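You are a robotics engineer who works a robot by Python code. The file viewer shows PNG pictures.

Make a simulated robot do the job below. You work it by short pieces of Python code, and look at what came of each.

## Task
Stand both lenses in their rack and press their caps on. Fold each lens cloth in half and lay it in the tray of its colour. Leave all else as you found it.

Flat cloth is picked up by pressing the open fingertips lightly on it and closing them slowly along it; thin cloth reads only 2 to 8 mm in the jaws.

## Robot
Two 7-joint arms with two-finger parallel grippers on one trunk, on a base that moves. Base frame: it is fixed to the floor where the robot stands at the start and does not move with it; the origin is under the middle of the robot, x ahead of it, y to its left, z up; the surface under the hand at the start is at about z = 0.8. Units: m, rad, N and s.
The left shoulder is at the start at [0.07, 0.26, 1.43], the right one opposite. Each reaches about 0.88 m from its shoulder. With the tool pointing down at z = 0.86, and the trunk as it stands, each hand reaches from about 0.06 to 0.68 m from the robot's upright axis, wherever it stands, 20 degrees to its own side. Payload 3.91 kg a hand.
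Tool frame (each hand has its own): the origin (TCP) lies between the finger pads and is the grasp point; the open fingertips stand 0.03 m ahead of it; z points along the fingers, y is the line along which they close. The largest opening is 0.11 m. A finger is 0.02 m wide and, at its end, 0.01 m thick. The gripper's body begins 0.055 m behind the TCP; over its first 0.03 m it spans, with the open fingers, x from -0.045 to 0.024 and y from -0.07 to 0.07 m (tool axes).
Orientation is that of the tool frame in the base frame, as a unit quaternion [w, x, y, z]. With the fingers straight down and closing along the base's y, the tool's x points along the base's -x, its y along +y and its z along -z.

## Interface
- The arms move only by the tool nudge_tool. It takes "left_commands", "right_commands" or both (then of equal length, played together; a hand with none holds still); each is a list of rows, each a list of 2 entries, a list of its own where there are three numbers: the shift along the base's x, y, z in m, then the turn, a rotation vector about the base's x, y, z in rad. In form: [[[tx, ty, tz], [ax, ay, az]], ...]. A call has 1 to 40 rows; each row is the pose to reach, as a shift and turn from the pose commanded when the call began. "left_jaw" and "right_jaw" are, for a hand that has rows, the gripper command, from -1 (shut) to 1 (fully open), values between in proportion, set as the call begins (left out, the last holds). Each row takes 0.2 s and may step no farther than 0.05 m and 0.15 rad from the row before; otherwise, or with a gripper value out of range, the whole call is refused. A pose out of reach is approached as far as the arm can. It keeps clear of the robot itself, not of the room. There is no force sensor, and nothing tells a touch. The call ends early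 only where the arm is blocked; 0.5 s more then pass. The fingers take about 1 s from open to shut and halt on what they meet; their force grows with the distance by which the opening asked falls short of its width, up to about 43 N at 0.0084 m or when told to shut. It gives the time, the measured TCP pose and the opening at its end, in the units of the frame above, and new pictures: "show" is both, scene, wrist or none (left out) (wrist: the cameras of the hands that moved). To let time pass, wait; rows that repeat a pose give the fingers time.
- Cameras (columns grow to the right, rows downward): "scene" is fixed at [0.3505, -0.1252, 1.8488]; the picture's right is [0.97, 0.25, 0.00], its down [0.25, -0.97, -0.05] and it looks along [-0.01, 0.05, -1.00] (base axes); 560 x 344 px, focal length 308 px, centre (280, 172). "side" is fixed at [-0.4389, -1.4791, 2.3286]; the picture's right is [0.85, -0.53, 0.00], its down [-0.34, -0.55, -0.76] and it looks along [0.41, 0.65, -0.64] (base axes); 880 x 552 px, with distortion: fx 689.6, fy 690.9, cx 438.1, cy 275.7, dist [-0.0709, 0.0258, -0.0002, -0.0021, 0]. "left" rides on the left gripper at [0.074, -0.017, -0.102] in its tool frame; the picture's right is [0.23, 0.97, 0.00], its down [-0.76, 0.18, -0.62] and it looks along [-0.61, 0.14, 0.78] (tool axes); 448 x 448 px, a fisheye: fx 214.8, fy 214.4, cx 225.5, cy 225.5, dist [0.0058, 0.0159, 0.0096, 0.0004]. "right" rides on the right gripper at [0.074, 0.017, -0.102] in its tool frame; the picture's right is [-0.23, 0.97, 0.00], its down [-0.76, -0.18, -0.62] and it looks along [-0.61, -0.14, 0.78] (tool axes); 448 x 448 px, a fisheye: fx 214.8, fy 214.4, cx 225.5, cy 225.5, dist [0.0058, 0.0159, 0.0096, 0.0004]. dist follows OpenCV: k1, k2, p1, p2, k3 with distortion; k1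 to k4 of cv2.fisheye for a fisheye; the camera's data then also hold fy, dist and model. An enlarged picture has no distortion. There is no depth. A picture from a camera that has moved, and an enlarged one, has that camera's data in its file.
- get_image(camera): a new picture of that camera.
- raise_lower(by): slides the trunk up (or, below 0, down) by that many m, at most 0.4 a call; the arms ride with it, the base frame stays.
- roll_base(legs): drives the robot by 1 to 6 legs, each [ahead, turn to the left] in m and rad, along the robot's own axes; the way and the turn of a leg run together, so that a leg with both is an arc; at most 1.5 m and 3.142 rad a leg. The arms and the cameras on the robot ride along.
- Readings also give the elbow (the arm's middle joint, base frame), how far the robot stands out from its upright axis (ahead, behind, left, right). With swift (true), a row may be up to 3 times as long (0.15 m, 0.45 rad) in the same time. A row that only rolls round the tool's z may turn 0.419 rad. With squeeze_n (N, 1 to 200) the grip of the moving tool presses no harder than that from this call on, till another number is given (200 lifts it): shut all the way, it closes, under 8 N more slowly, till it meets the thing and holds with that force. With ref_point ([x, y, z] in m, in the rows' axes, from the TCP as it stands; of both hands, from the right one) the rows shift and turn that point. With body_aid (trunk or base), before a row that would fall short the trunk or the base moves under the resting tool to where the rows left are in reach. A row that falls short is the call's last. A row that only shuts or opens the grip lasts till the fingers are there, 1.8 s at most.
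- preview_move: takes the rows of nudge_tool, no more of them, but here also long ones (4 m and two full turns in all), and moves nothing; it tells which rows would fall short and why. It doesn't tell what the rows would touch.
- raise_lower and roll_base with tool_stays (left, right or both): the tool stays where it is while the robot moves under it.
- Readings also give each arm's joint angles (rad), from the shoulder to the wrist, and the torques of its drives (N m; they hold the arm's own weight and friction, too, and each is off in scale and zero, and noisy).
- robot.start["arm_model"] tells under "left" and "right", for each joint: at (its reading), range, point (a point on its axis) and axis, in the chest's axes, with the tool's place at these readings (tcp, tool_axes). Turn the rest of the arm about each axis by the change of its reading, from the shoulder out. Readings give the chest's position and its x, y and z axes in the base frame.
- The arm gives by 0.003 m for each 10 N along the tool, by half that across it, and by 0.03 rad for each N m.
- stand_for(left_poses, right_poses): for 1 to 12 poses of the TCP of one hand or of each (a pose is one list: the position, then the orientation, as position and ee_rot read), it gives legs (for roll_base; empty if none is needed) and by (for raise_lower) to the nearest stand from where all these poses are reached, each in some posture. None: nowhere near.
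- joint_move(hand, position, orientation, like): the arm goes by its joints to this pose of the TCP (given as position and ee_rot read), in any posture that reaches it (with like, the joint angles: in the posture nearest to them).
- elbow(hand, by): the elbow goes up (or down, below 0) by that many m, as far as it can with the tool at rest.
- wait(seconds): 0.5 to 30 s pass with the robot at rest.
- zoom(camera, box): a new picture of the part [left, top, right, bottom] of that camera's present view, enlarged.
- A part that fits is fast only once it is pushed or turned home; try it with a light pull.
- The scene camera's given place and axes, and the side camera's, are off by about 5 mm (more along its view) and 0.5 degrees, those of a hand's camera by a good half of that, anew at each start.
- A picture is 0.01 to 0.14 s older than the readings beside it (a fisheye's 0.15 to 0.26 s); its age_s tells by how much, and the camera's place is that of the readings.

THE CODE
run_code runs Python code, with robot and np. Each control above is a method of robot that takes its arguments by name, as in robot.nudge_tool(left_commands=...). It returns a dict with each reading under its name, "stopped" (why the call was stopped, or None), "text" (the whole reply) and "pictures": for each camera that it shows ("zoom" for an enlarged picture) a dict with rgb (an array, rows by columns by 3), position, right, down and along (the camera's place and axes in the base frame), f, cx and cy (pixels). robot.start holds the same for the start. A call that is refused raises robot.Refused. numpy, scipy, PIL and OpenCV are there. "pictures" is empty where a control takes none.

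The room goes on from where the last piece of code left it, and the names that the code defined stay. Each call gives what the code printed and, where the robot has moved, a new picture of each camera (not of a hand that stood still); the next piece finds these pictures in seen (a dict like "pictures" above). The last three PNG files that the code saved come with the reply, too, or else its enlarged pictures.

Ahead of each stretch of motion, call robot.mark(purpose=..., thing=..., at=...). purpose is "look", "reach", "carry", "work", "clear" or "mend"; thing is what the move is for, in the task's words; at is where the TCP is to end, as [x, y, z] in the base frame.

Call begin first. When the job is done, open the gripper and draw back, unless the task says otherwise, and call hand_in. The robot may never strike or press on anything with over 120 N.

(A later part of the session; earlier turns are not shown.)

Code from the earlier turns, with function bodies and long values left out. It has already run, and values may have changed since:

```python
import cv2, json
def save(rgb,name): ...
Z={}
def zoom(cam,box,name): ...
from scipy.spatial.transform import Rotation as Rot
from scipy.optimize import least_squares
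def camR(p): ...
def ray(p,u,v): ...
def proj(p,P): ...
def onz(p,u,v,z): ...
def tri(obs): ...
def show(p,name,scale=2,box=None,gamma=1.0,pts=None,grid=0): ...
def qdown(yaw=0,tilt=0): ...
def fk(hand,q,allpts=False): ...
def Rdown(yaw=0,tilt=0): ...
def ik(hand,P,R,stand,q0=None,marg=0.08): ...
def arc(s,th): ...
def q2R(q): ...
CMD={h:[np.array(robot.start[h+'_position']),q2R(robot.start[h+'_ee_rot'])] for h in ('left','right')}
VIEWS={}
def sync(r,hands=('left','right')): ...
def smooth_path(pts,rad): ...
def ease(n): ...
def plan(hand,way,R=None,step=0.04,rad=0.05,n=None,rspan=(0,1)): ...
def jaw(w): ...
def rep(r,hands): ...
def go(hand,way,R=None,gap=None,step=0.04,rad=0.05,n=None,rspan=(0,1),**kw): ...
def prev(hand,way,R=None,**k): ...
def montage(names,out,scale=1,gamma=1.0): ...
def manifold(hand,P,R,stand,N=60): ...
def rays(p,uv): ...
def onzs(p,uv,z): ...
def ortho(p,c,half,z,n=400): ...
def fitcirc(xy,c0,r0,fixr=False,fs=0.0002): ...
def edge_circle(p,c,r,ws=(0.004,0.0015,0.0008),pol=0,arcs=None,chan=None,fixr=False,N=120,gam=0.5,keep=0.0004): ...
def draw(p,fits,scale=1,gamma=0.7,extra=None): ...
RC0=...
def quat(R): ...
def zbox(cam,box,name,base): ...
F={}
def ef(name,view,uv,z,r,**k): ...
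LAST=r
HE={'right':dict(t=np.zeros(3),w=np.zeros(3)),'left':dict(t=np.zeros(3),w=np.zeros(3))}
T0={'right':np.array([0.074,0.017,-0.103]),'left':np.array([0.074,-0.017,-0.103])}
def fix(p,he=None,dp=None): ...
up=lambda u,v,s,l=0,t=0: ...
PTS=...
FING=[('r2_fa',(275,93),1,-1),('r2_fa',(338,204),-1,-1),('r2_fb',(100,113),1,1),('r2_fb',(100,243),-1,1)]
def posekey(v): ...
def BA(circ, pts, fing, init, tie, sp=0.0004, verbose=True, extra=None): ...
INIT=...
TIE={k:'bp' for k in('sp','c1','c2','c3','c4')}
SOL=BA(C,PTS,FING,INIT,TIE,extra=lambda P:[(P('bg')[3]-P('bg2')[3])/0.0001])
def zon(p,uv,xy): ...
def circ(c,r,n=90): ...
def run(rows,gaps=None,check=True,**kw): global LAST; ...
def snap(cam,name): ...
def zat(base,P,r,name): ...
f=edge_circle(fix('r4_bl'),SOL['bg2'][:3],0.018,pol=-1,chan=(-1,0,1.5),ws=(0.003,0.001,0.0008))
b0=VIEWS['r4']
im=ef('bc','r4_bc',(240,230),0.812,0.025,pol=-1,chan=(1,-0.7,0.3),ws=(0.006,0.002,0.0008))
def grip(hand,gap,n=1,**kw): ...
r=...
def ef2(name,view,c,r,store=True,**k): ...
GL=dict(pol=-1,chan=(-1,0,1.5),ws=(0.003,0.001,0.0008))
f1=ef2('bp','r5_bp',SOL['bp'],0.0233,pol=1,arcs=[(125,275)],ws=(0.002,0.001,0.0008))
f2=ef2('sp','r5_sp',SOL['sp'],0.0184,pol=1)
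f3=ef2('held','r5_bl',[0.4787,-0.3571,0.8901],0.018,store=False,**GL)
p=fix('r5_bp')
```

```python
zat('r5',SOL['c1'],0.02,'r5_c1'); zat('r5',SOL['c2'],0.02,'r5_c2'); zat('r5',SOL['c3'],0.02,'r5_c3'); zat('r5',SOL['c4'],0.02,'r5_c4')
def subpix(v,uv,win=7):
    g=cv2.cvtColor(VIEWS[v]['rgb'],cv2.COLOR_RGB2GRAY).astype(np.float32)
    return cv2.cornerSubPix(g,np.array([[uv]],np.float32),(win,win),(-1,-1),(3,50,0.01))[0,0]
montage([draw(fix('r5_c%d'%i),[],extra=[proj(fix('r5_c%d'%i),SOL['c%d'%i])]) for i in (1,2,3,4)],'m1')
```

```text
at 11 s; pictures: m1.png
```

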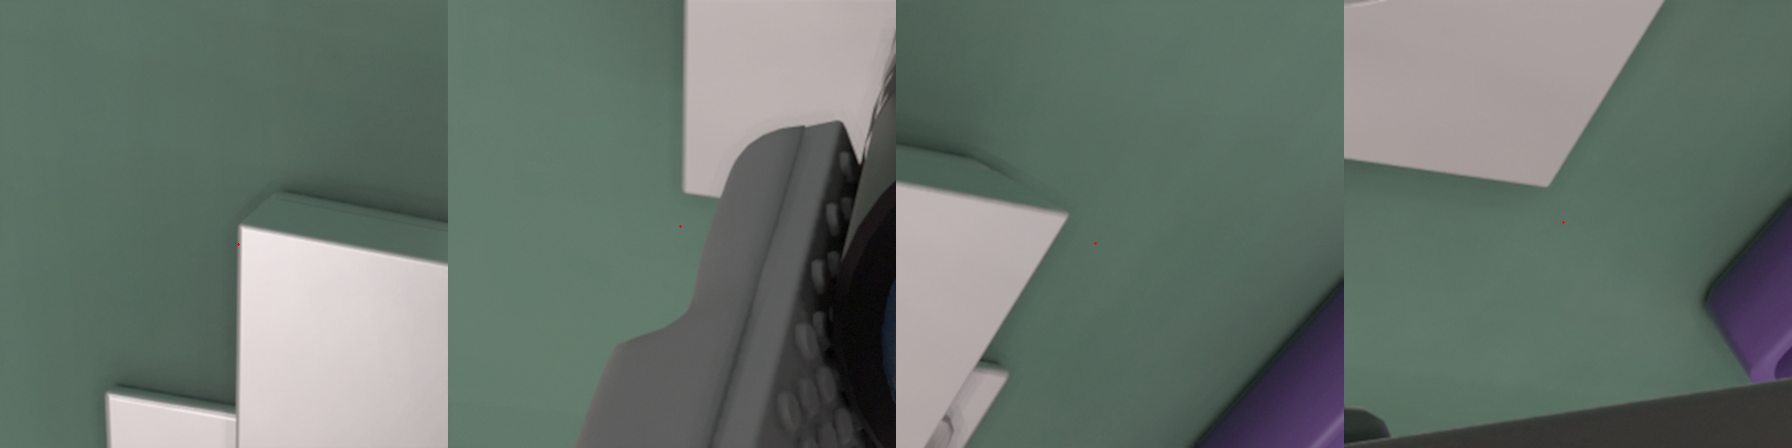

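```python
for k,uv in [('c1',(240,226)),('c2',(683-448,191)),('c3',(1069-896,213)),('c4',(1549-1344,186))]: PTS[(k,'r5_'+k)]=uv
F.pop(('bp','r5_bp'))
FING+= [('r4_fa',(272,137),1,-1),('r4_fa',(339,283),-1,-1),('r4_fb',(569-448,133),1,1),('r5_c2',(841-448,121),1,-1)]
PRI={}   # posekey -> (best tcp, direction from which the hand came)
def setpri(v,cmd,back=None,sb=0.003):
    p=VIEWS[v]; own=fix(p)['tcp']; 
    best=(own+p['tcp']+(2*np.array(cmd) if cmd is not None else 0))/(4 if cmd is not None else 2)
    PRI[posekey(v)]=(best-own,None if back is None else np.array(back)/np.linalg.norm(back),sb)
setpri('r0',(0.5489,-0.2152,0.9611)); setpri('r1',None,(0.74,0.64,0.22)); setpri('r3',(0.358,-0.386,0.92)); setpri('r4',(0.36,-0.3204,0.858),(0,0,1)); setpri('r5',(0.4787,-0.3571,0.892),(0,0,1),0.006)
DP={}
def BA(circ,pts,fing,init,tie,sp=0.0006,verbose=True,extra=None):
    names=sorted({k[0] for k in circ}|{k[0] for k in pts}); keys=sorted({posekey(k[1]) for k in list(circ)+list(pts)})
    vname={posekey(k[1]):k[1].split('_')[0] for k in list(circ)+list(pts)}
    cams=sorted({k[0] for k in keys})
    x0=[]; idx={}
    def add(n,v): idx[n]=slice(len(x0),len(x0)+len(v)); x0.extend(v)
    for c in cams: add('t'+c,HE[c]['t']); add('w'+c,HE[c]['w'])
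    add('fing',[0.01,0.0,0.03])
    for n in names: add(n,init[n])
    for k in keys: add(k,[0,0,0,0,0,0])
    x0=np.array(x0,float)
    def P(x,n):
        v=x[idx[n]].copy()
        if n in tie: v[2]=x[idx[tie[n]]][2]
        return v
    def V(x,v):
        c=VIEWS[v]['cam']; k=posekey(v); d=x[idx[k]] if k in idx else np.zeros(6)
        return fix2(v,dict(t=x[idx['t'+c]],w=x[idx['w'+c]]),d)
    def res(x,det=False):
        out=[]; D={}
        for (n,v),f in circ.items():
            c=P(x,n); X=onzs(V(x,v),f['uv'],c[2]); e=np.hypot(X[:,0]-c[0],X[:,1]-c[1])-c[3]
            D[(n,v)]=e; out.append(e/0.0001*np.sqrt(8/len(e))*f.get('w',1))
        for (n,v),uv in pts.items():
            o,d=ray(V(x,v),*uv); X=P(x,n)[:3]-o; e=X-d*(X@d); D[(n,v)]=e; out.append(e/0.0003)
        fw,fy,fz=x[idx['fing']]
        for i,(v,uv,sx,sy) in enumerate(fing):
            p=V(x,v); o,d=ray(p,*uv); X=p['tcp']+p['Rt']@np.array([sx*fw,sy*(p['gap']/2+fy),fz])-o; e=X-d*(X@d); D[('f%d'%i,v)]=e; out.append(e/0.0003)
        out.append([(fw-0.01)/0.002,fy/0.0007,(fz-0.03)/0.0005])
        for c in cams: out+= [x[idx['t'+c]]/0.003,x[idx['w'+c]]/0.005]
        for k in keys:
            d0,b,sb=PRI.get(k,(np.zeros(3),None,0)); e=x[idx[k]][:3]-d0
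            if b is not None: a=e@b; e=e-a*b+a*b*sp/(sb if a>0 else sp)
            out+= [e/sp,x[idx[k]][3:]/0.0015]
        for n in tie:
            if n in idx: out.append([(x[idx[n]][2]-x[idx[tie[n]]][2])/0.001])
        if extra: out.append(extra(lambda n:P(x,n)))
        return D if det else np.concatenate(out)
    s=least_squares(res,x0,x_scale=1e-3,loss='soft_l1',f_scale=2,max_nfev=40); x=s.x
    sd=np.sqrt(np.diag(np.linalg.pinv(s.jac.T@s.jac)))
    for c in cams: HE[c]=dict(t=x[idx['t'+c]].copy(),w=x[idx['w'+c]].copy())
    for k in keys: DP[k]=x[idx[k]].copy()
    sol={n:P(x,n) for n in names}
    if verbose:
        for n in idx:
            if n in keys: print(vname[n],'dp vs prior mm',((x[idx[n]][:3]-PRI.get(n,(0,))[0])*1000).round(1),'mrad',(x[idx[n]][3:]*1000).round(1))
            else: print(n,(P(x,n) if n in names else x[idx[n]]).round(4),'sd mm',(sd[idx[n]]*1000).round(1))
        print({k:round(float(np.sqrt(np.mean(e**2))*1000),2) for k,e in res(x,True).items()})
    return sol
def fix2(p,he=None,d=None):
    if isinstance(p,str): p=VIEWS[p]
    k=(p['cam'],)+tuple(np.round(p['position'],4))
    if d is None: d=DP[k] if k in DP else np.r_[PRI.get(k,(np.zeros(3),))[0],0,0,0]
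    he=he or HE[p['cam']]; q=dict(p)
    Rc=camR(p); Rt=Rc@RC0[p['cam']].T
    tcp=np.array(p['position'])-Rt@T0[p['cam']]+d[:3]
    dR=Rot.from_rotvec(d[3:]).as_matrix(); Rc=dR@Rc; Rt=dR@Rt
    R=Rc@Rot.from_rotvec(he['w']).as_matrix()
    q['tcp']=tcp; q['position']=tcp+Rt@(T0[p['cam']]+he['t']); q['right'],q['down'],q['along']=R.T; q['Rt']=Rt
    return q
F[('held1','r5_bl')]=f3
INIT.update(SOL); INIT['held1']=[0.4783,-0.3584,0.89,0.018]
for k in F: F[k]['w']=0.5 if k[1].startswith('r_') else 1
SOL=BA(F,PTS,FING,INIT,TIE,extra=lambda P:[(P('bg')[3]-P('bg2')[3])/0.00005,(P('held1')[3]-P('bg2')[3])/0.00005])
print('lens - pocket mm',(SOL['held1']-SOL['bp'])[:3]*1000)
p=fix2('r5_bp'); h=SOL['held1']; print('in hand',p['Rt'].T@(h[:3]-p['tcp']))
montage([draw(p,[],extra=[proj(p,circ(SOL['bp'],SOL['bp'][3],60)),proj(p,circ([h[0],h[1],h[2]-0.056],0.0218,60))])],'m1',2)
```

```text
tright [0.0015 0.0013 0.0033] sd mm [0.7 0.3 1.2]
wright [ 0.0006  0.0007 -0.0026] sd mm [1.7 2.  1.6]
fing [0.0097 0.0005 0.0299] sd mm [0.1 0.4 0.5]
bc [ 0.2816 -0.2113  0.8121  0.0249] sd mm [0.9 1.4 2.  0.2]
bg [ 0.3616 -0.3852  0.8567  0.0179] sd mm [0.8 1.  1.6 0.1]
bg2 [ 0.3599 -0.3202  0.8567  0.0179] sd mm [0.9 0.5 1.9 0.1]
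bp [ 0.4782 -0.3572  0.8233  0.0232] sd mm [0.8 0.4 1.3 0.1]
c1 [ 0.4366 -0.4021  0.8233] sd mm [0.7 0.5 1.6]
c2 [ 0.5158 -0.4056  0.8233] sd mm [0.8 0.5 1.6]
c3 [ 0.4443 -0.2334  0.8233] sd mm [0.8 0.5 1.6]
c4 [ 0.5233 -0.2371  0.8233] sd mm [0.9 0.5 1.6]
held1 [ 0.4799 -0.3573  0.895   0.0179] sd mm [1.  0.4 1.5 0.1]
sp [ 0.4817 -0.2778  0.8233  0.0183] sd mm [0.8 0.4 1.6 0.1]
r3 dp vs prior mm [-0.4  0.2  0.4] mrad [ 0.1 -1.  -0.8]
r4 dp vs prior mm [ 0.1 -0.3  1.1] mrad [-1.2  0.6  0.8]
r5 dp vs prior mm [0.7 0.2 5.6] mrad [ 0.2 -0.2 -1.4]
r1 dp vs prior mm [-0.2  0.6 -0.3] mrad [1.5 1.  1.2]
r dp vs prior mm [-0.  -0.6 -0.1] mrad [-0.2 -0.6  0.2]
{('bp', 'r_rack2'): 0.19, ('bp', 'r1_bp'): 0.08, ('sp', 'r1_sp'): 0.05, ('sp', 'r_rack2'): 0.19, ('bg', 'r_rack'): 0.17, ('bg', 'r1_bl'): 0.11, ('bp', 'r3_bp'): 0.1, ('bc', 'r3_bc'): 0.11, ('bg2', 'r3_bl'): 0.04, ('bg2', 'r4_bl'): 0.05, ('bc', 'r4_bc'): 0.08, ('sp', 'r5_sp'): 0.09, ('held1', 'r5_bl'): 0.04, ('c1', 'r_rack2'): 0.1, ('c1', 'r1_rack'): 0.05, ('c1', 'r3_bp'): 0.12, ('c2', 'r_rack2'): 0.15, ('c2', 'r1_rack'): 0.11, ('c2', 'r3_bp'): 0.16, ('c3', 'r_rack2'): 0.23, ('c3', 'r1_rack'): 0.03, ('c4', 'r_rack2'): 0.3, ('c4', 'r1_rack'): 0.07, ('c1', 'r5_c1'): 0.09, ('c2', 'r5_c2'): 0.08, ('c3', 'r5_c3'): 0.2, ('c4', 'r5_c4'): 0.19, ('f0', 'r2_fa'): 0.11, ('f1', 'r2_fa'): 0.16, ('f2', 'r2_fb'): 0.03, ('f3', 'r2_fb'): 0.15, ('f4', 'r4_fa'): 0.05, ('f5', 'r4_fa'): 0.07, ('f6', 'r4_fb'): 0.09, ('f7', 'r5_c2'): 0.12}
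lens - pocket mm [ 1.784  -0.1456 71.6849]
in hand [-0.0005  0.0001  0.0024]
at 11 s; pictures: m1.png
```

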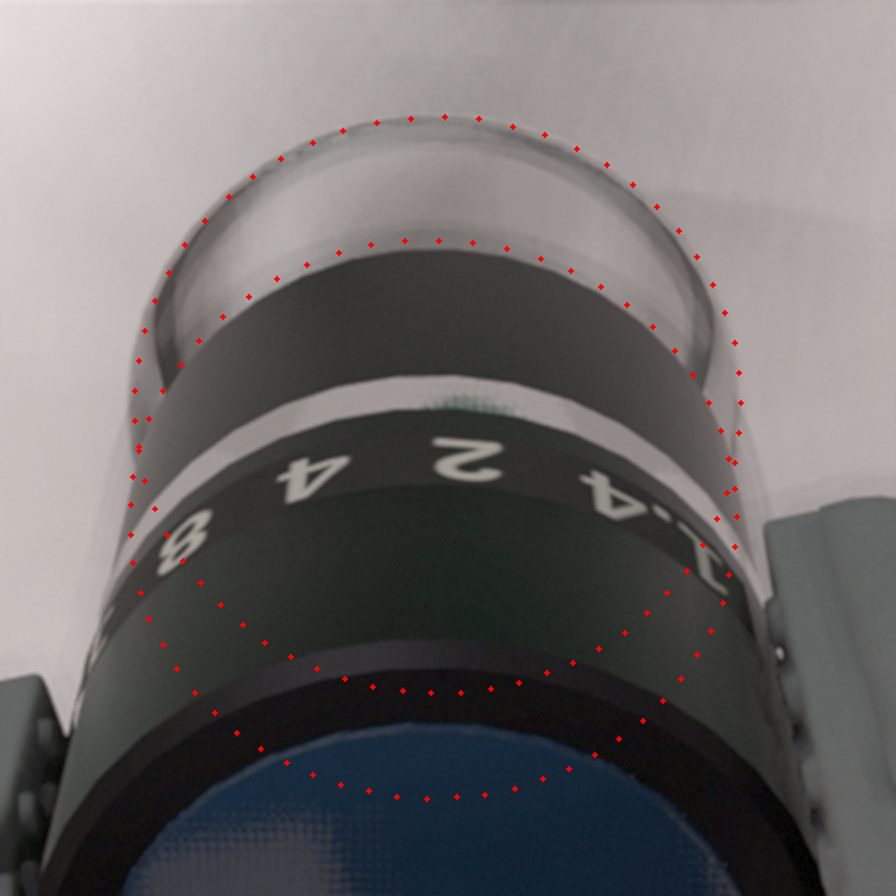

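```python
fix_old=fix; fix=fix2
def snap(cam,name,back=None,sb=0.003):
    r=robot.get_image(camera=cam); p=dict(r['pictures'][cam]); p['cam']=cam; VIEWS[name]=p
    if cam in('left','right'):
        p['tcp']=np.array(LAST[cam+'_position']); p['Rt']=q2R(LAST[cam+'_ee_rot']); p['gap']=LAST[cam+'_finger_gap']; p['cmd']=CMD[cam][0].copy()
        q=fix_old(p); own=q['tcp']; best=(own+p['tcp']+2*p['cmd'])/4
        PRI[posekey(name)]=(best-own,None if back is None else np.array(back)/np.linalg.norm(back),sb)
        print(name,'tcp by camera',own,'err vs cmd mm',((own-CMD[cam][0])*1000).round(1),'rot',Rot.from_matrix(q['Rt']@CMD[cam][1].T).as_rotvec().round(4))
    return p
def rows_to(hand,pts,R=None):
    P0,R0=CMD[hand]; rv=np.zeros(3) if R is None else Rot.from_matrix(R@R0.T).as_rotvec()
    return [[[float(x) for x in np.array(p)-P0],[float(x) for x in rv*min(1,(i+1)/2)]] for i,p in enumerate(pts)]
def force(hand,tau,tau0,q):
    p,r,pts,axs=fk(hand,q,True); J=np.cross(axs,p-pts)
    return np.linalg.lstsq(J,-(np.array(tau)-np.array(tau0)),rcond=None)[0].round(1)
tau0=LAST['right_joint torques']
x,y=0.4773,-0.3571
robot.mark(purpose='carry',thing='big lens',at=[x,y,0.862])
r=run({'right':rows_to('right',[(x,y,z) for z in (0.888,0.883,0.877,0.870,0.864,0.860,0.858,0.8575)])})
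print('force on hand',force('right',r['right_joint torques'],tau0,r['right_joint angles']))
p=snap('right','r6',(0,0,1),0.006); show(p,'r6',2)
def locate(v,feats,zback=True):
    # shift of the camera that makes the known features fit
    def res(d):
        out=[]
        for kind,view,a,b in feats:
            q=fix(view); q['position']=q['position']+d
            if kind=='c': X=onzs(q,a['uv'],b[2]); e=np.hypot(X[:,0]-b[0],X[:,1]-b[1])-b[3]; out.append(e*np.sqrt(8/len(e))/0.0001)
            else: o,dd=ray(q,*a); X=b[:3]-o; out.append((X-dd*(X@dd))/0.0003)
        return np.concatenate(out)
    s=least_squares(res,np.zeros(3),x_scale=1e-3,loss='soft_l1'); return fix(v)['tcp']+s.x,s.x
zat('r6',SOL['sp'],0.028,'r6_sp'); zat('r6',SOL['bp'],0.032,'r6_bp'); zat('r6',[x,y,0.858],0.028,'r6_bl')
f2=ef2('sp','r6_sp',SOL['sp'],0.0183,pol=1,store=False,ws=(0.006,0.002,0.0008))
print('tcp from rack',locate('r6',[('c','r6_sp',f2,SOL['sp'])]))
f3=ef2('held','r6_bl',fix('r6')['tcp']-[0,0,0.0024],0.018,store=False,**GL)
montage([draw(fix('r6_sp'),[f2]),draw(fix('r6_bp'),[]),draw(fix('r6_bl'),[f3])],'m1')
```

```text
right t 13.0 pos [ 0.4773 -0.3578  0.8642] err(mm) [ 0.  -0.7  6.7] rot err [0.    0.    0.004] gap 0.0432 stopped None
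    q [0.887, 0.703, -1.45, 1.272, -1.077, -0.377, 1.658] tau [13.97, 4.25, 2.92, 0.52, 0.96, 0.18, 0.08]
force on hand [-5.1 -2.2 20.5]
r6 tcp by camera [ 0.4764 -0.3568  0.8645] err vs cmd mm [-0.9  0.3  7. ] rot [0.0007 0.0007 0.0032]
sp r6_sp [ 0.4791 -0.2803  0.8233] r 0.01777 rms 0.00009 120 120
tcp from rack (array([ 0.4773, -0.3572,  0.865 ]), array([ 0.0002, -0.    ,  0.0041]))
held r6_bl [ 0.4776 -0.3569  0.8585] r 0.01798 rms 0.00005 120 120
at 13 s; pictures: scene, right, side, r6.png, m1.png
```

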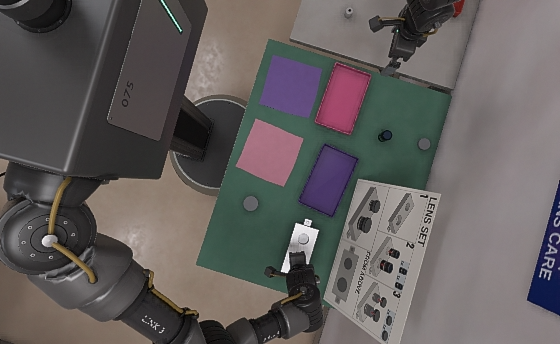

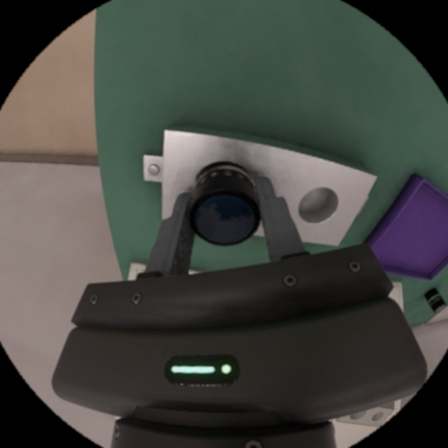

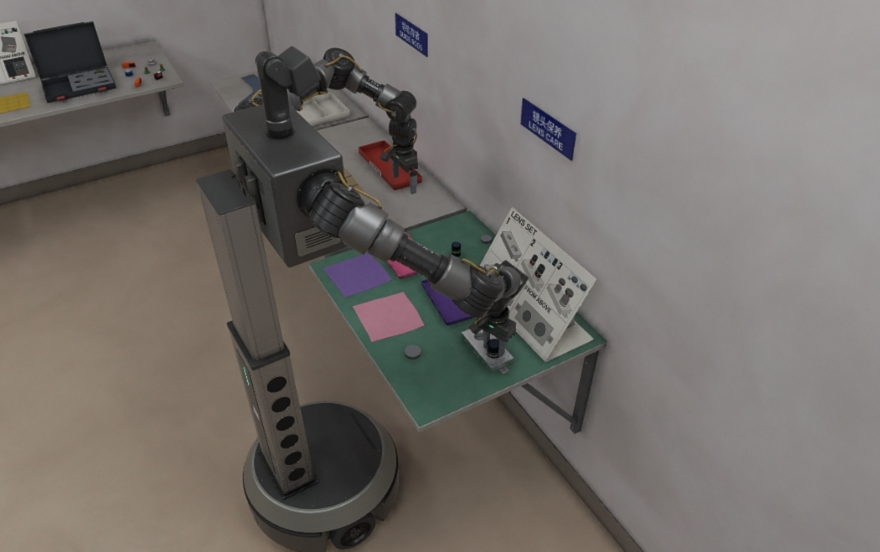

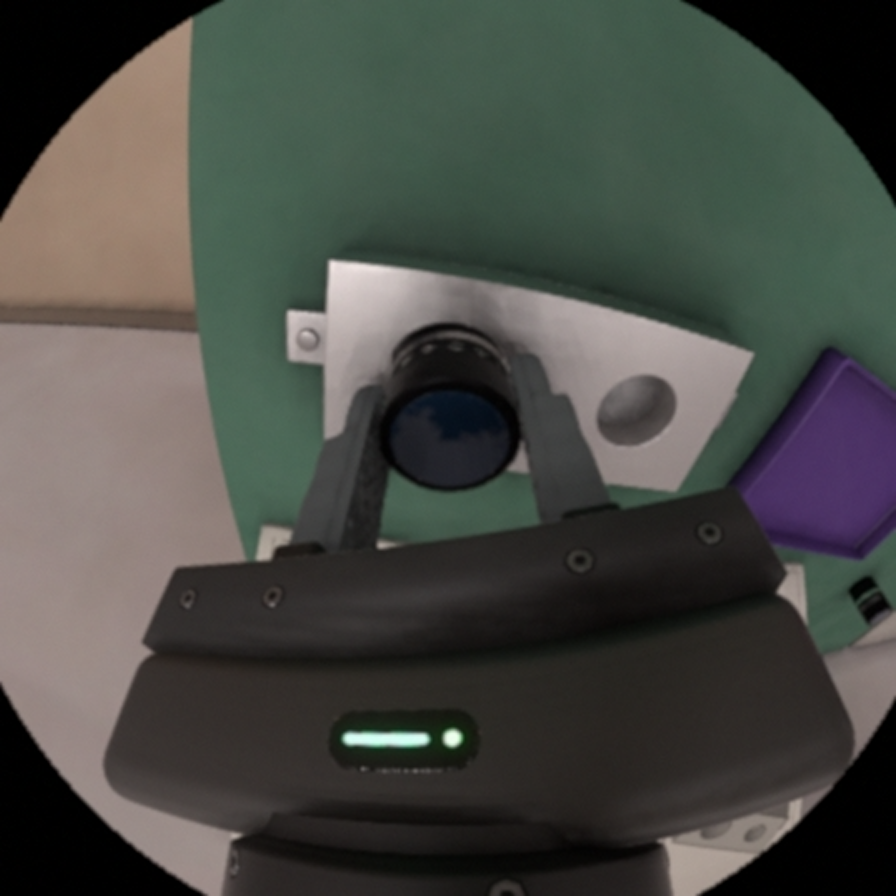

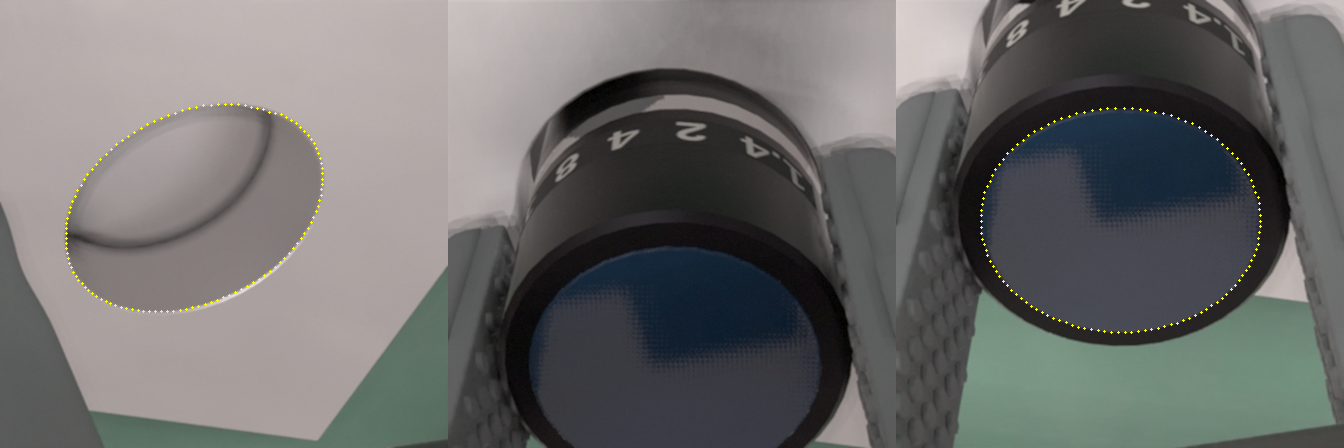

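```python
def ease(n,soft=True):
    if n<=2: return np.arange(1,n+1)/n
    k=min(3,n//2); w=np.ones(n)
    for i in range(k): w[i]=w[n-1-i]=(i+1)/(k+1)
    if soft and n>=5: w[-1]=0.04; w[-2]=0.25; w[-3]=min(w[-3],0.62)
    return np.cumsum(w)/w.sum()
def both(wl,Rl,wr,Rr,gl=None,gr=None,step=0.04,rad=0.05,rsl=(0,1),rsr=(0,1),dry=False,**kw):
    n=max(len(plan('left',wl,Rl,step,rad,rspan=rsl)),len(plan('right',wr,Rr,step,rad,rspan=rsr)))
    rows={'left':plan('left',wl,Rl,step,rad,n,rsl),'right':plan('right',wr,Rr,step,rad,n,rsr)}
    if dry: print(n,robot.preview_move(left_commands=rows['left'],right_commands=rows['right'])['text']); return
    return run(rows,{'left':gl,'right':gr},**kw)
CMD['left']=[np.array([0.5537,0.2922,1.0682]),Rdown(0)]
wl=[(0.615,0.165,0.975)]; wr=[(x,y,0.935),(0.285,-0.215,0.925)]
both(wl,Rdown(-0.4),wr,Rdown(0.35),dry=True)
robot.mark(purpose='clear',thing='big lens',at=[0.285,-0.215,0.925])
r=run({'right':rows_to('right',[(x,y,0.862),(x,y,0.8635),(x,y,0.864)])},{'right':0.072})
if r['right_finger_gap']>0.055:
    r=both(wl,Rdown(-0.4),wr,Rdown(0.35),gl=0.08,rad=0.035)
    show(snap('right','r7',(1,-0.7,0)),'r7',2); show(snap('left','l1',(-0.6,1.27,0.93)),'l1',2)
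```

```text
12 every row is in reach
right t 14.1 pos [ 0.4775 -0.3577  0.8637] err(mm) [ 0.2 -0.6 -0.3] rot err [0.    0.    0.004] gap 0.0724 stopped None
    q [0.885, 0.707, -1.449, 1.283, -1.079, -0.384, 1.665] tau [18.26, 6.98, 4.99, 2.01, -0.02, -0.1, 0.06]
left t 16.8 pos [0.6154 0.1656 0.9751] err(mm) [0.4 0.6 0.1] rot err [0.    0.    0.006] gap 0.0798 stopped None
    q [1.442, 0.117, -2.187, 0.974, -0.963, 0.225, 2.142] tau [26.68, -0.36, 6.34, -2.67, -0.08, 0.13, -0.1]
right t 16.8 pos [ 0.284  -0.2143  0.9242] err(mm) [-1.   0.7 -0.8] rot err [ 0.    -0.002  0.004] gap 0.0724 stopped None
    q [1.016, 0.569, -1.895, 2.133, -1.272, -0.728, 2.751] tau [14.37, 3.02, 4.23, 3.39, 0.2, 0.08, 0.09]
r7 tcp by camera [ 0.2848 -0.2149  0.9251] err vs cmd mm [-0.2  0.1  0.1] rot [ 0.0007 -0.0013  0.002 ]
l1 tcp by camera [0.6168 0.1644 0.9732] err vs cmd mm [ 1.8 -0.6 -1.8] rot [-0.0007  0.0009  0.0037]
at 17 s; pictures: scene, right, left, side, r7.png, l1.png
```

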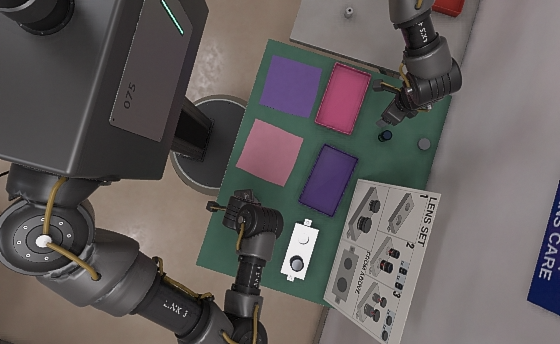

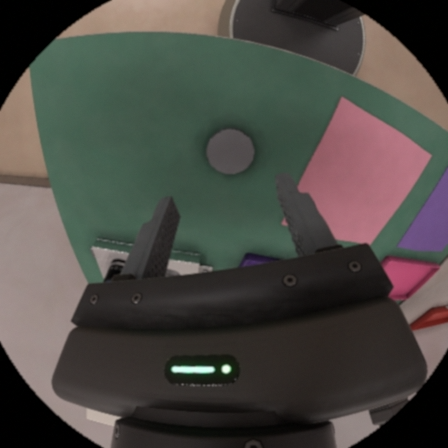

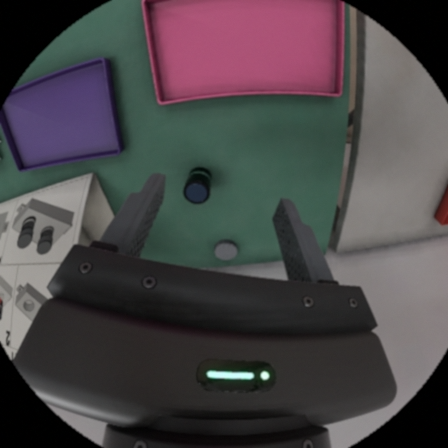

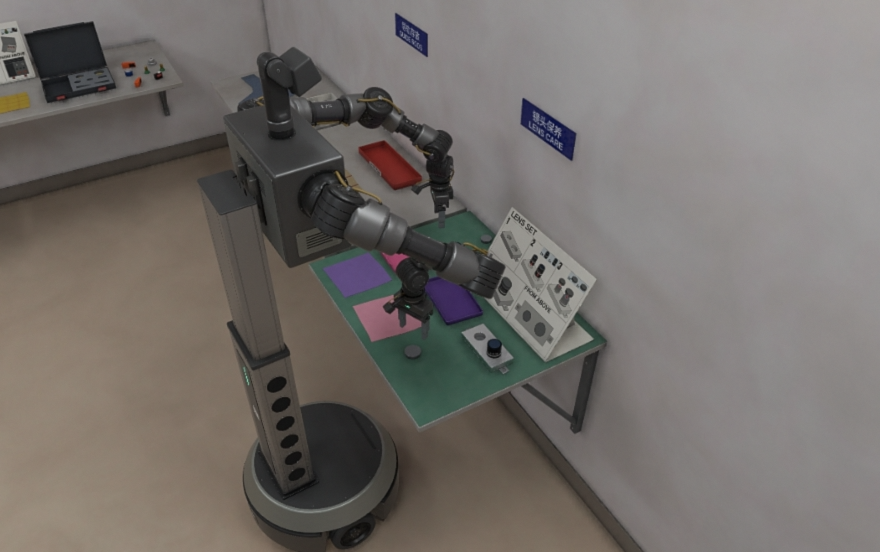

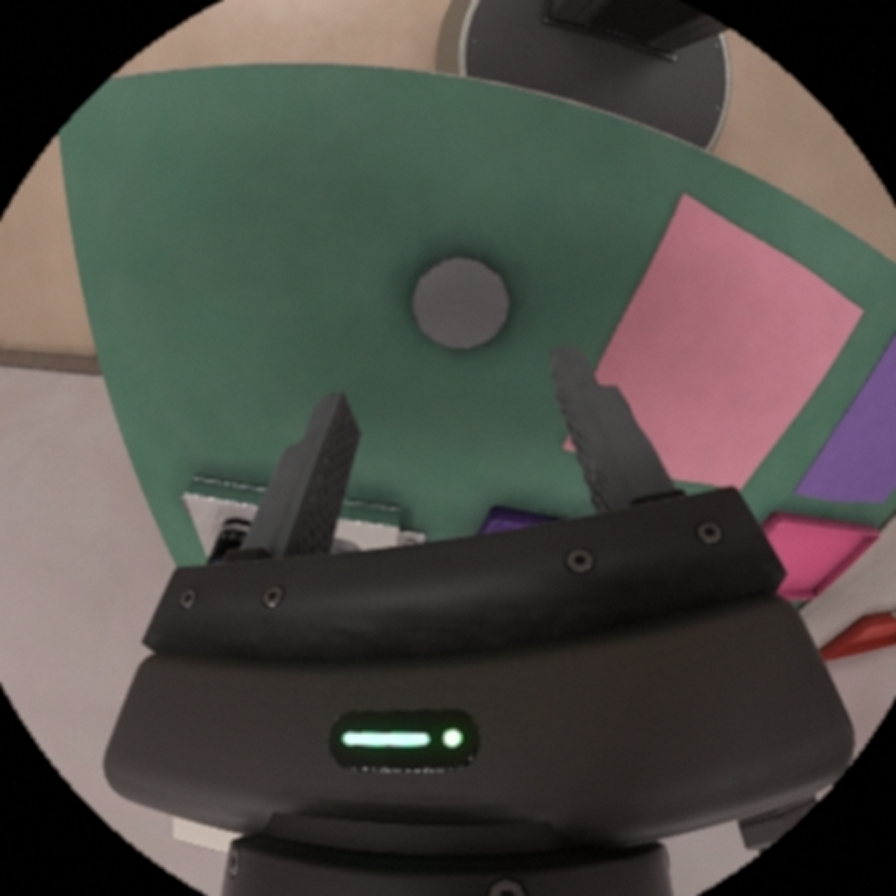

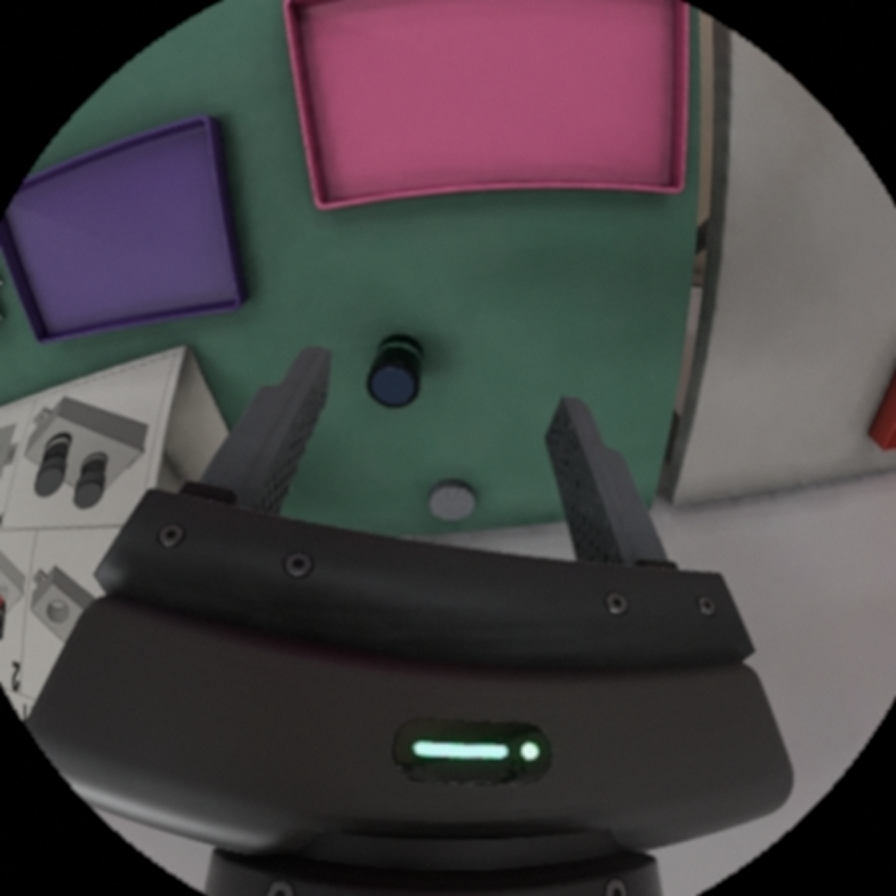

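```python
print(LAST['text'])
zat('l1',(0.663,0.124,0.84),0.035,'l1_sl'); zat('l1',(0.80,0.135,0.81),0.04,'l1_sc'); zat('r7',SOL['bc'],0.033,'r7_bc')
zbox('left',[130,160,190,220],'l1_fa',VIEWS['l1']); zbox('left',[255,182,315,242],'l1_fb',VIEWS['l1'])
f=ef2('bc','r7_bc',SOL['bc'],0.025,pol=-1,chan=(1,-0.7,0.3))
montage(['l1_sl','l1_sc',draw(fix('r7_bc'),[f],gamma=1)],'m1',gamma=0.7); montage(['l1_fa','l1_fb'],'m2',gamma=0.7)
zoom('scene',[225,45,385,145],'sc_cl1'); zoom('scene',[225,115,385,220],'sc_cl2')
zoom('side',[318,245,438,345],'sd_cl')
montage(['l1_sl','l1_sc',draw(fix('r7_bc'),[f],gamma=1)],'m1',gamma=0.7); montage(['l1_fa','l1_fb'],'m2',gamma=0.7)
montage([Z['sc_cl1']['rgb'],Z['sc_cl2']['rgb']],'m3',1.6)
```

```text
time_s: 16.8
left_position: [0.6154, 0.1656, 0.9751]
left_ee_rot: [0.0, 0.196, 0.981, 0.0]
left_finger_gap: 0.0798
left_joint angles: [1.442, 0.117, -2.187, 0.974, -0.963, 0.225, 2.142]
left_joint torques: [26.68, -0.36, 6.34, -2.67, -0.08, 0.13, -0.1]
left_elbow: [0.4434, 0.2781, 1.3623]
right_position: [0.284, -0.2143, 0.9242]
right_ee_rot: [0.001, -0.176, 0.984, 0.0]
right_finger_gap: 0.0724
right_joint angles: [1.016, 0.569, -1.895, 2.133, -1.272, -0.728, 2.751]
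right_joint torques: [14.37, 3.02, 4.23, 3.39, 0.2, 0.08, 0.09]
right_elbow: [0.3484, -0.4391, 1.2449]
left joints allow a turn about the tool's z of: [5.411, -1.396]
right joints allow a turn about the tool's z of: [0.175, -5.76]
trunk travel left (down, up): [-0.94, 0.0]
robot x, y, heading: [-0.0014, 0.0009, -0.002]
stands out: [0.668, 0.284, 0.363, 0.512]
chest position: [-0.0005, -0.0006, 1.4289]
chest axes: [[1.0, 0.0, -0.0001], [0.0, 1.0, 0.0002], [0.0001, -0.0002, 1.0]]
bc r7_bc [ 0.28   -0.2101  0.8121] r 0.02464 rms 0.00006 113 120
sc_cl1 (344, 560, 3) 1058.9 194.0 436.9
sc_cl2 (344, 560, 3) 1008.5 198.1 186.7
sd_cl (548, 880, 3) 3781.1 770.0 168.2
at 17 s; pictures: m1.png, m2.png, m3.png
```

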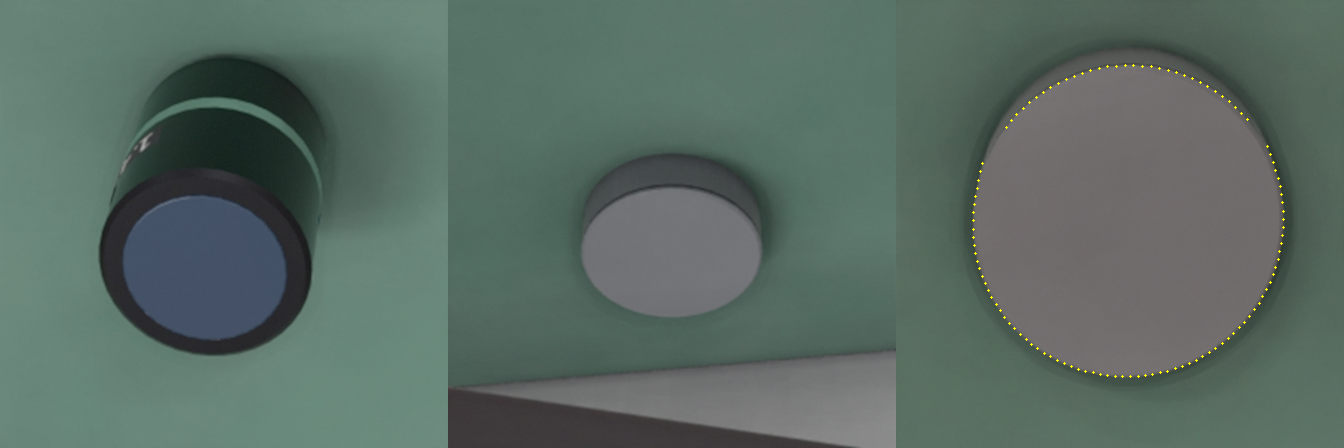

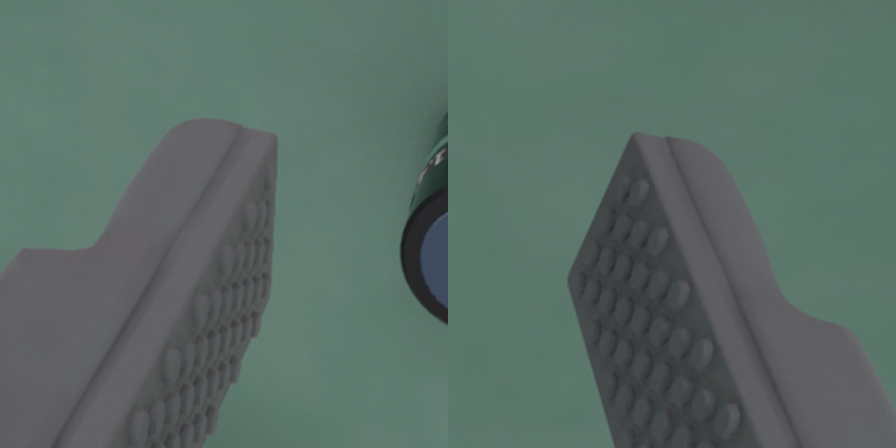

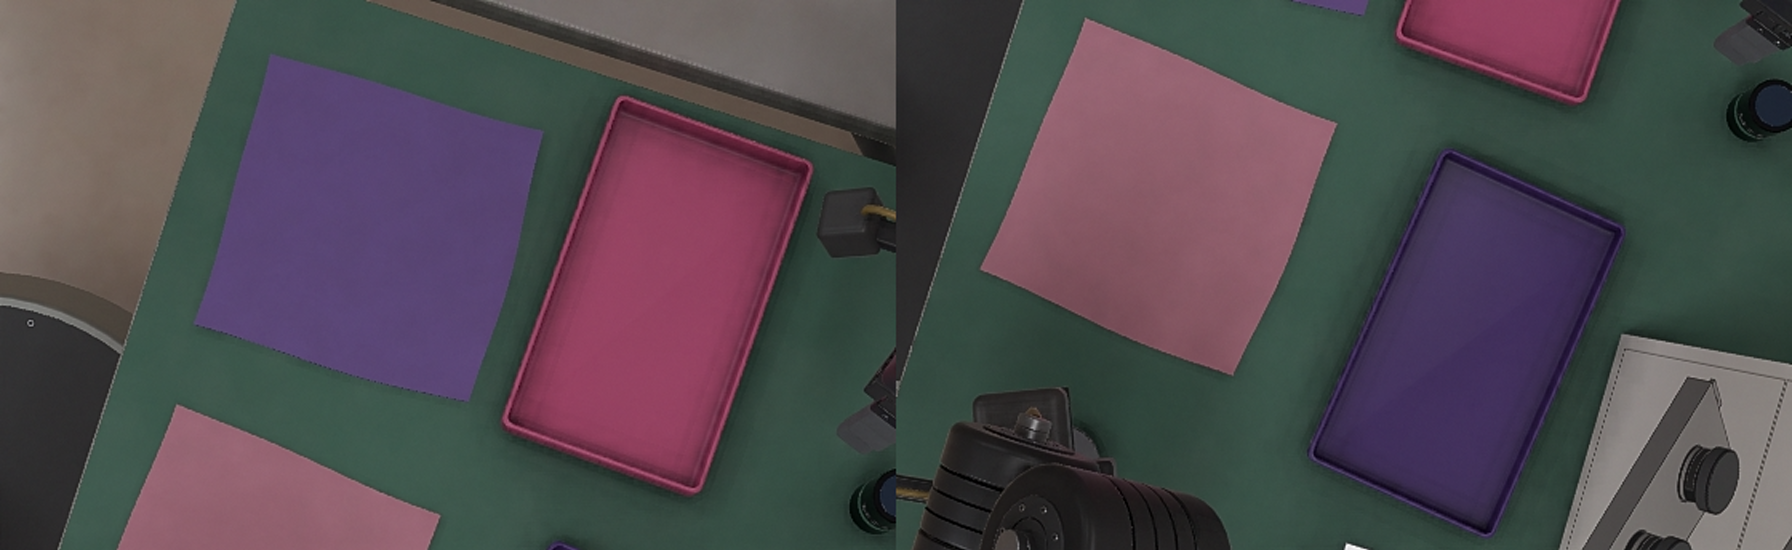

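```python
CAPK=dict(pol=-1,chan=(1,-0.7,0.3))
setpri('l0',(0.5537,0.2922,1.0682))
zs=0.852
a=[ef('sg','l1_sl',(205,268),zs,0.013,**GL),ef('sg','l_small',(205,173),zs,0.013,arcs=[(150,400)],**GL),ef('sg','r_small',(347,181),zs,0.013,**GL)]
b=[ef('sc','l1_sc',(224,252),0.812,0.02,**CAPK),ef('sc','r_small',(167,336),0.812,0.02,**CAPK)]
montage(a,'m1'); montage(b,'m2')
FING+=[('l1_fa',(277,135),1,-1),('l1_fb',(636-448,133),1,1),('l1_fb',(567-448,279),-1,1)]
INIT.update(SOL); INIT['sg']=[0.663,0.124,zs,0.013]; INIT['sc']=[0.80,0.135,0.812,0.02]
for k in F: F[k]['w']=0.25 if k[1] in('r_small','l_small') else 0.5 if k[1].startswith('r_') else 1
EX=lambda P:[(P('bg')[3]-P('bg2')[3])/0.00005,(P('held1')[3]-P('bg2')[3])/0.00005,(P('sc')[2]-P('bc')[2])/0.001]
SOL=BA(F,PTS,FING,INIT,TIE,extra=EX)
```

```text
sg l1_sl [0.6624 0.1215 0.852 ] r 0.01295 rms 0.00004 120 120
sg l_small [0.6633 0.1235 0.852 ] r 0.01318 rms 0.00014 77 84
sg r_small [0.6543 0.1143 0.852 ] r 0.01286 rms 0.00018 113 120
sc l1_sc [0.8084 0.1332 0.812 ] r 0.02053 rms 0.00016 120 120
sc r_small [0.7993 0.1347 0.812 ] r 0.02035 rms 0.00024 68 120
tleft [0.0011 0.0018 0.004 ] sd mm [0.8 0.6 1.3]
wleft [ 0.0066 -0.0009  0.0032] sd mm [2.7 3.3 2.7]
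tright [0.0017 0.0016 0.003 ] sd mm [0.6 0.3 1.1]
wright [-0.0002 -0.0012 -0.0025] sd mm [1.5 1.6 1.3]
fing [0.0097 0.0007 0.0298] sd mm [0.1 0.4 0.5]
bc [ 0.2815 -0.2104  0.8105  0.025 ] sd mm [0.8 0.8 1.5 0.1]
bg [ 0.3611 -0.3858  0.8557  0.018 ] sd mm [0.8 0.8 1.4 0.1]
bg2 [ 0.36   -0.3199  0.8557  0.018 ] sd mm [0.8 0.4 1.7 0.1]
bp [ 0.4783 -0.3574  0.8229  0.0233] sd mm [0.7 0.4 1.2 0.1]
c1 [ 0.4366 -0.4025  0.8229] sd mm [0.7 0.4 1.5]
c2 [ 0.5161 -0.4061  0.8229] sd mm [0.8 0.5 1.5]
c3 [ 0.4445 -0.2332  0.8229] sd mm [0.7 0.4 1.5]
c4 [ 0.5237 -0.237   0.8229] sd mm [0.7 0.5 1.5]
held1 [ 0.4802 -0.3574  0.8947  0.018 ] sd mm [0.9 0.4 1.3 0.1]
sc [0.8024 0.1367 0.8099 0.0203] sd mm [1.6 1.3 1.5 0.1]
sg [0.6608 0.1241 0.8449 0.0131] sd mm [1.  1.  1.4 0.1]
sp [ 0.482  -0.2778  0.8229  0.0183] sd mm [0.7 0.4 1.5 0.1]
l dp vs prior mm [ 0.2  0.2 -0. ] mrad [ 0.4 -0.2  0.3]
l1 dp vs prior mm [-1.4  1.4  1.6] mrad [-0.3  0.9 -0.4]
r7 dp vs prior mm [ 0.5 -0.4  0.8] mrad [ 0.1 -0.2 -0. ]
r3 dp vs prior mm [-0.6  0.1 -0.1] mrad [-0.2 -1.2 -0.8]
r4 dp vs prior mm [-0.  -0.1  0.3] mrad [-1.6  0.5  0.8]
r5 dp vs prior mm [0.8 0.  5.4] mrad [ 0.3 -0.2 -1.6]
r1 dp vs prior mm [ 0.1  0.7 -0.5] mrad [2.2 1.  1.2]
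r dp vs prior mm [ 0.5 -0.3 -0.5] mrad [-0.3 -0.6  0.1]
{('bp', 'r_rack2'): 0.19, ('bp', 'r1_bp'): 0.08, ('sp', 'r1_sp'): 0.05, ('sp', 'r_rack2'): 0.19, ('bg', 'r_rack'): 0.18, ('bg', 'r1_bl'): 0.11, ('bp', 'r3_bp'): 0.1, ('bc', 'r3_bc'): 0.11, ('bg2', 'r3_bl'): 0.04, ('bg2', 'r4_bl'): 0.05, ('bc', 'r4_bc'): 0.08, ('sp', 'r5_sp'): 0.09, ('held1', 'r5_bl'): 0.04, ('bc', 'r7_bc'): 0.06, ('sg', 'l1_sl'): 0.03, ('sg', 'l_small'): 0.15, ('sg', 'r_small'): 0.21, ('sc', 'l1_sc'): 0.11, ('sc', 'r_small'): 0.31, ('c1', 'r_rack2'): 0.09, ('c1', 'r1_rack'): 0.04, ('c1', 'r3_bp'): 0.1, ('c2', 'r_rack2'): 0.13, ('c2', 'r1_rack'): 0.12, ('c2', 'r3_bp'): 0.19, ('c3', 'r_rack2'): 0.26, ('c3', 'r1_rack'): 0.03, ('c4', 'r_rack2'): 0.32, ('c4', 'r1_rack'): 0.08, ('c1', 'r5_c1'): 0.08, ('c2', 'r5_c2'): 0.06, ('c3', 'r5_c3'): 0.22, ('c4', 'r5_c4'): 0.19, ('f0', 'r2_fa'): 0.1, ('f1', 'r2_fa'): 0.13, ('f2', 'r2_fb'): 0.05, ('f3', 'r2_fb'): 0.19, ('f4', 'r4_fa'): 0.09, ('f5', 'r4_fa'): 0.09, ('f6', 'r4_fb'): 0.1, ('f7', 'r5_c2'): 0.06, ('f8', 'l1_fa'): 0.18, ('f9', 'l1_fb'): 0.11, ('f10', 'l1_fb'): 0.08}
at 17 s; pictures: m1.png, m2.png
```

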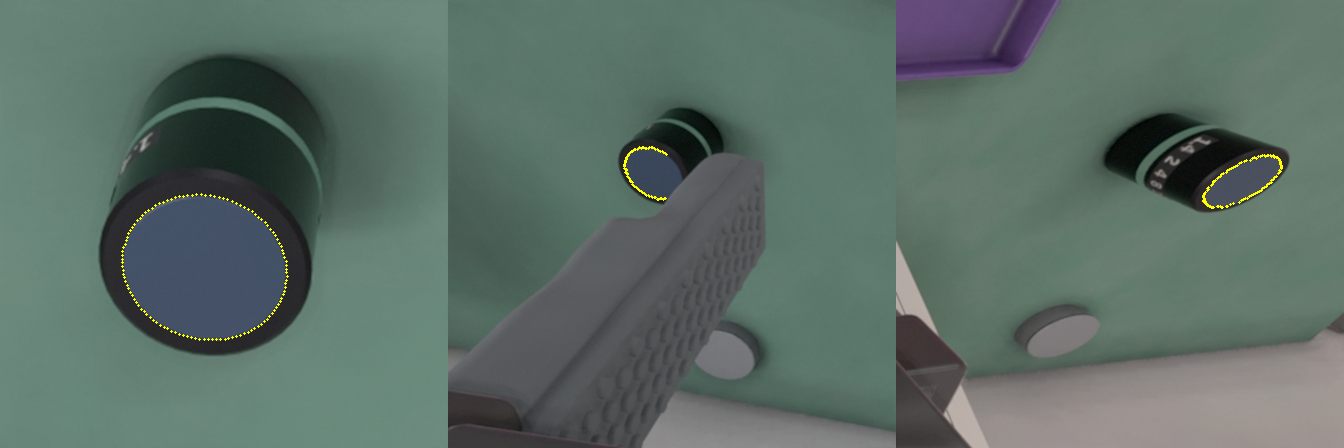

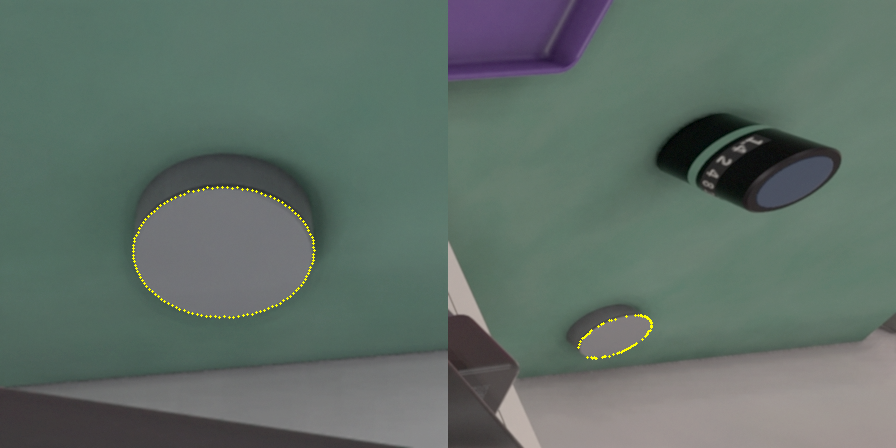

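```python
p=fix('l1_sc'); print('table far edge',onz(p,0,388,0.80),onz(p,447,351,0.80))
robot.mark(purpose='reach',thing='small lens',at=[0.661,0.124,0.852])
r=robot.roll_base(legs=[[0.11,-0.58]],tool_stays='left'); LAST=r
print(r['text'])
```

```text
table far edge [0.8491 0.0723 0.8   ] [0.8543 0.1832 0.8   ]
time_s: 22.3
left_position: [0.6138, 0.1681, 0.9743]
left_ee_rot: [-0.001, 0.198, 0.98, 0.001]
left_finger_gap: 0.0798
left_joint angles: [1.443, 1.192, -2.251, 2.053, -0.852, -0.382, 2.478]
left_joint torques: [12.69, 1.02, 6.37, 0.98, -0.07, 0.3, -0.08]
left_elbow: [0.6235, 0.3535, 1.3881]
right_position: [0.2259, -0.3665, 0.9255]
right_ee_rot: [-0.001, 0.112, 0.994, -0.001]
right_finger_gap: 0.0724
right_joint angles: [1.011, 0.572, -1.888, 2.131, -1.276, -0.726, 2.744]
right_joint torques: [15.14, 3.44, 4.15, 3.33, 0.19, 0.19, 0.01]
right_elbow: [0.1543, -0.5879, 1.2422]
trunk travel left (down, up): [-0.94, 0.0]
robot x, y, heading: [0.1047, -0.0318, -0.578]
stands out: [0.423, 0.284, 0.683, 0.512]
chest position: [0.104, -0.029, 1.4301]
chest axes: [[0.8384, -0.545, -0.0001], [0.545, 0.8384, -0.0004], [0.0003, 0.0003, 1.0]]
at 22 s; pictures: scene, right, side
```

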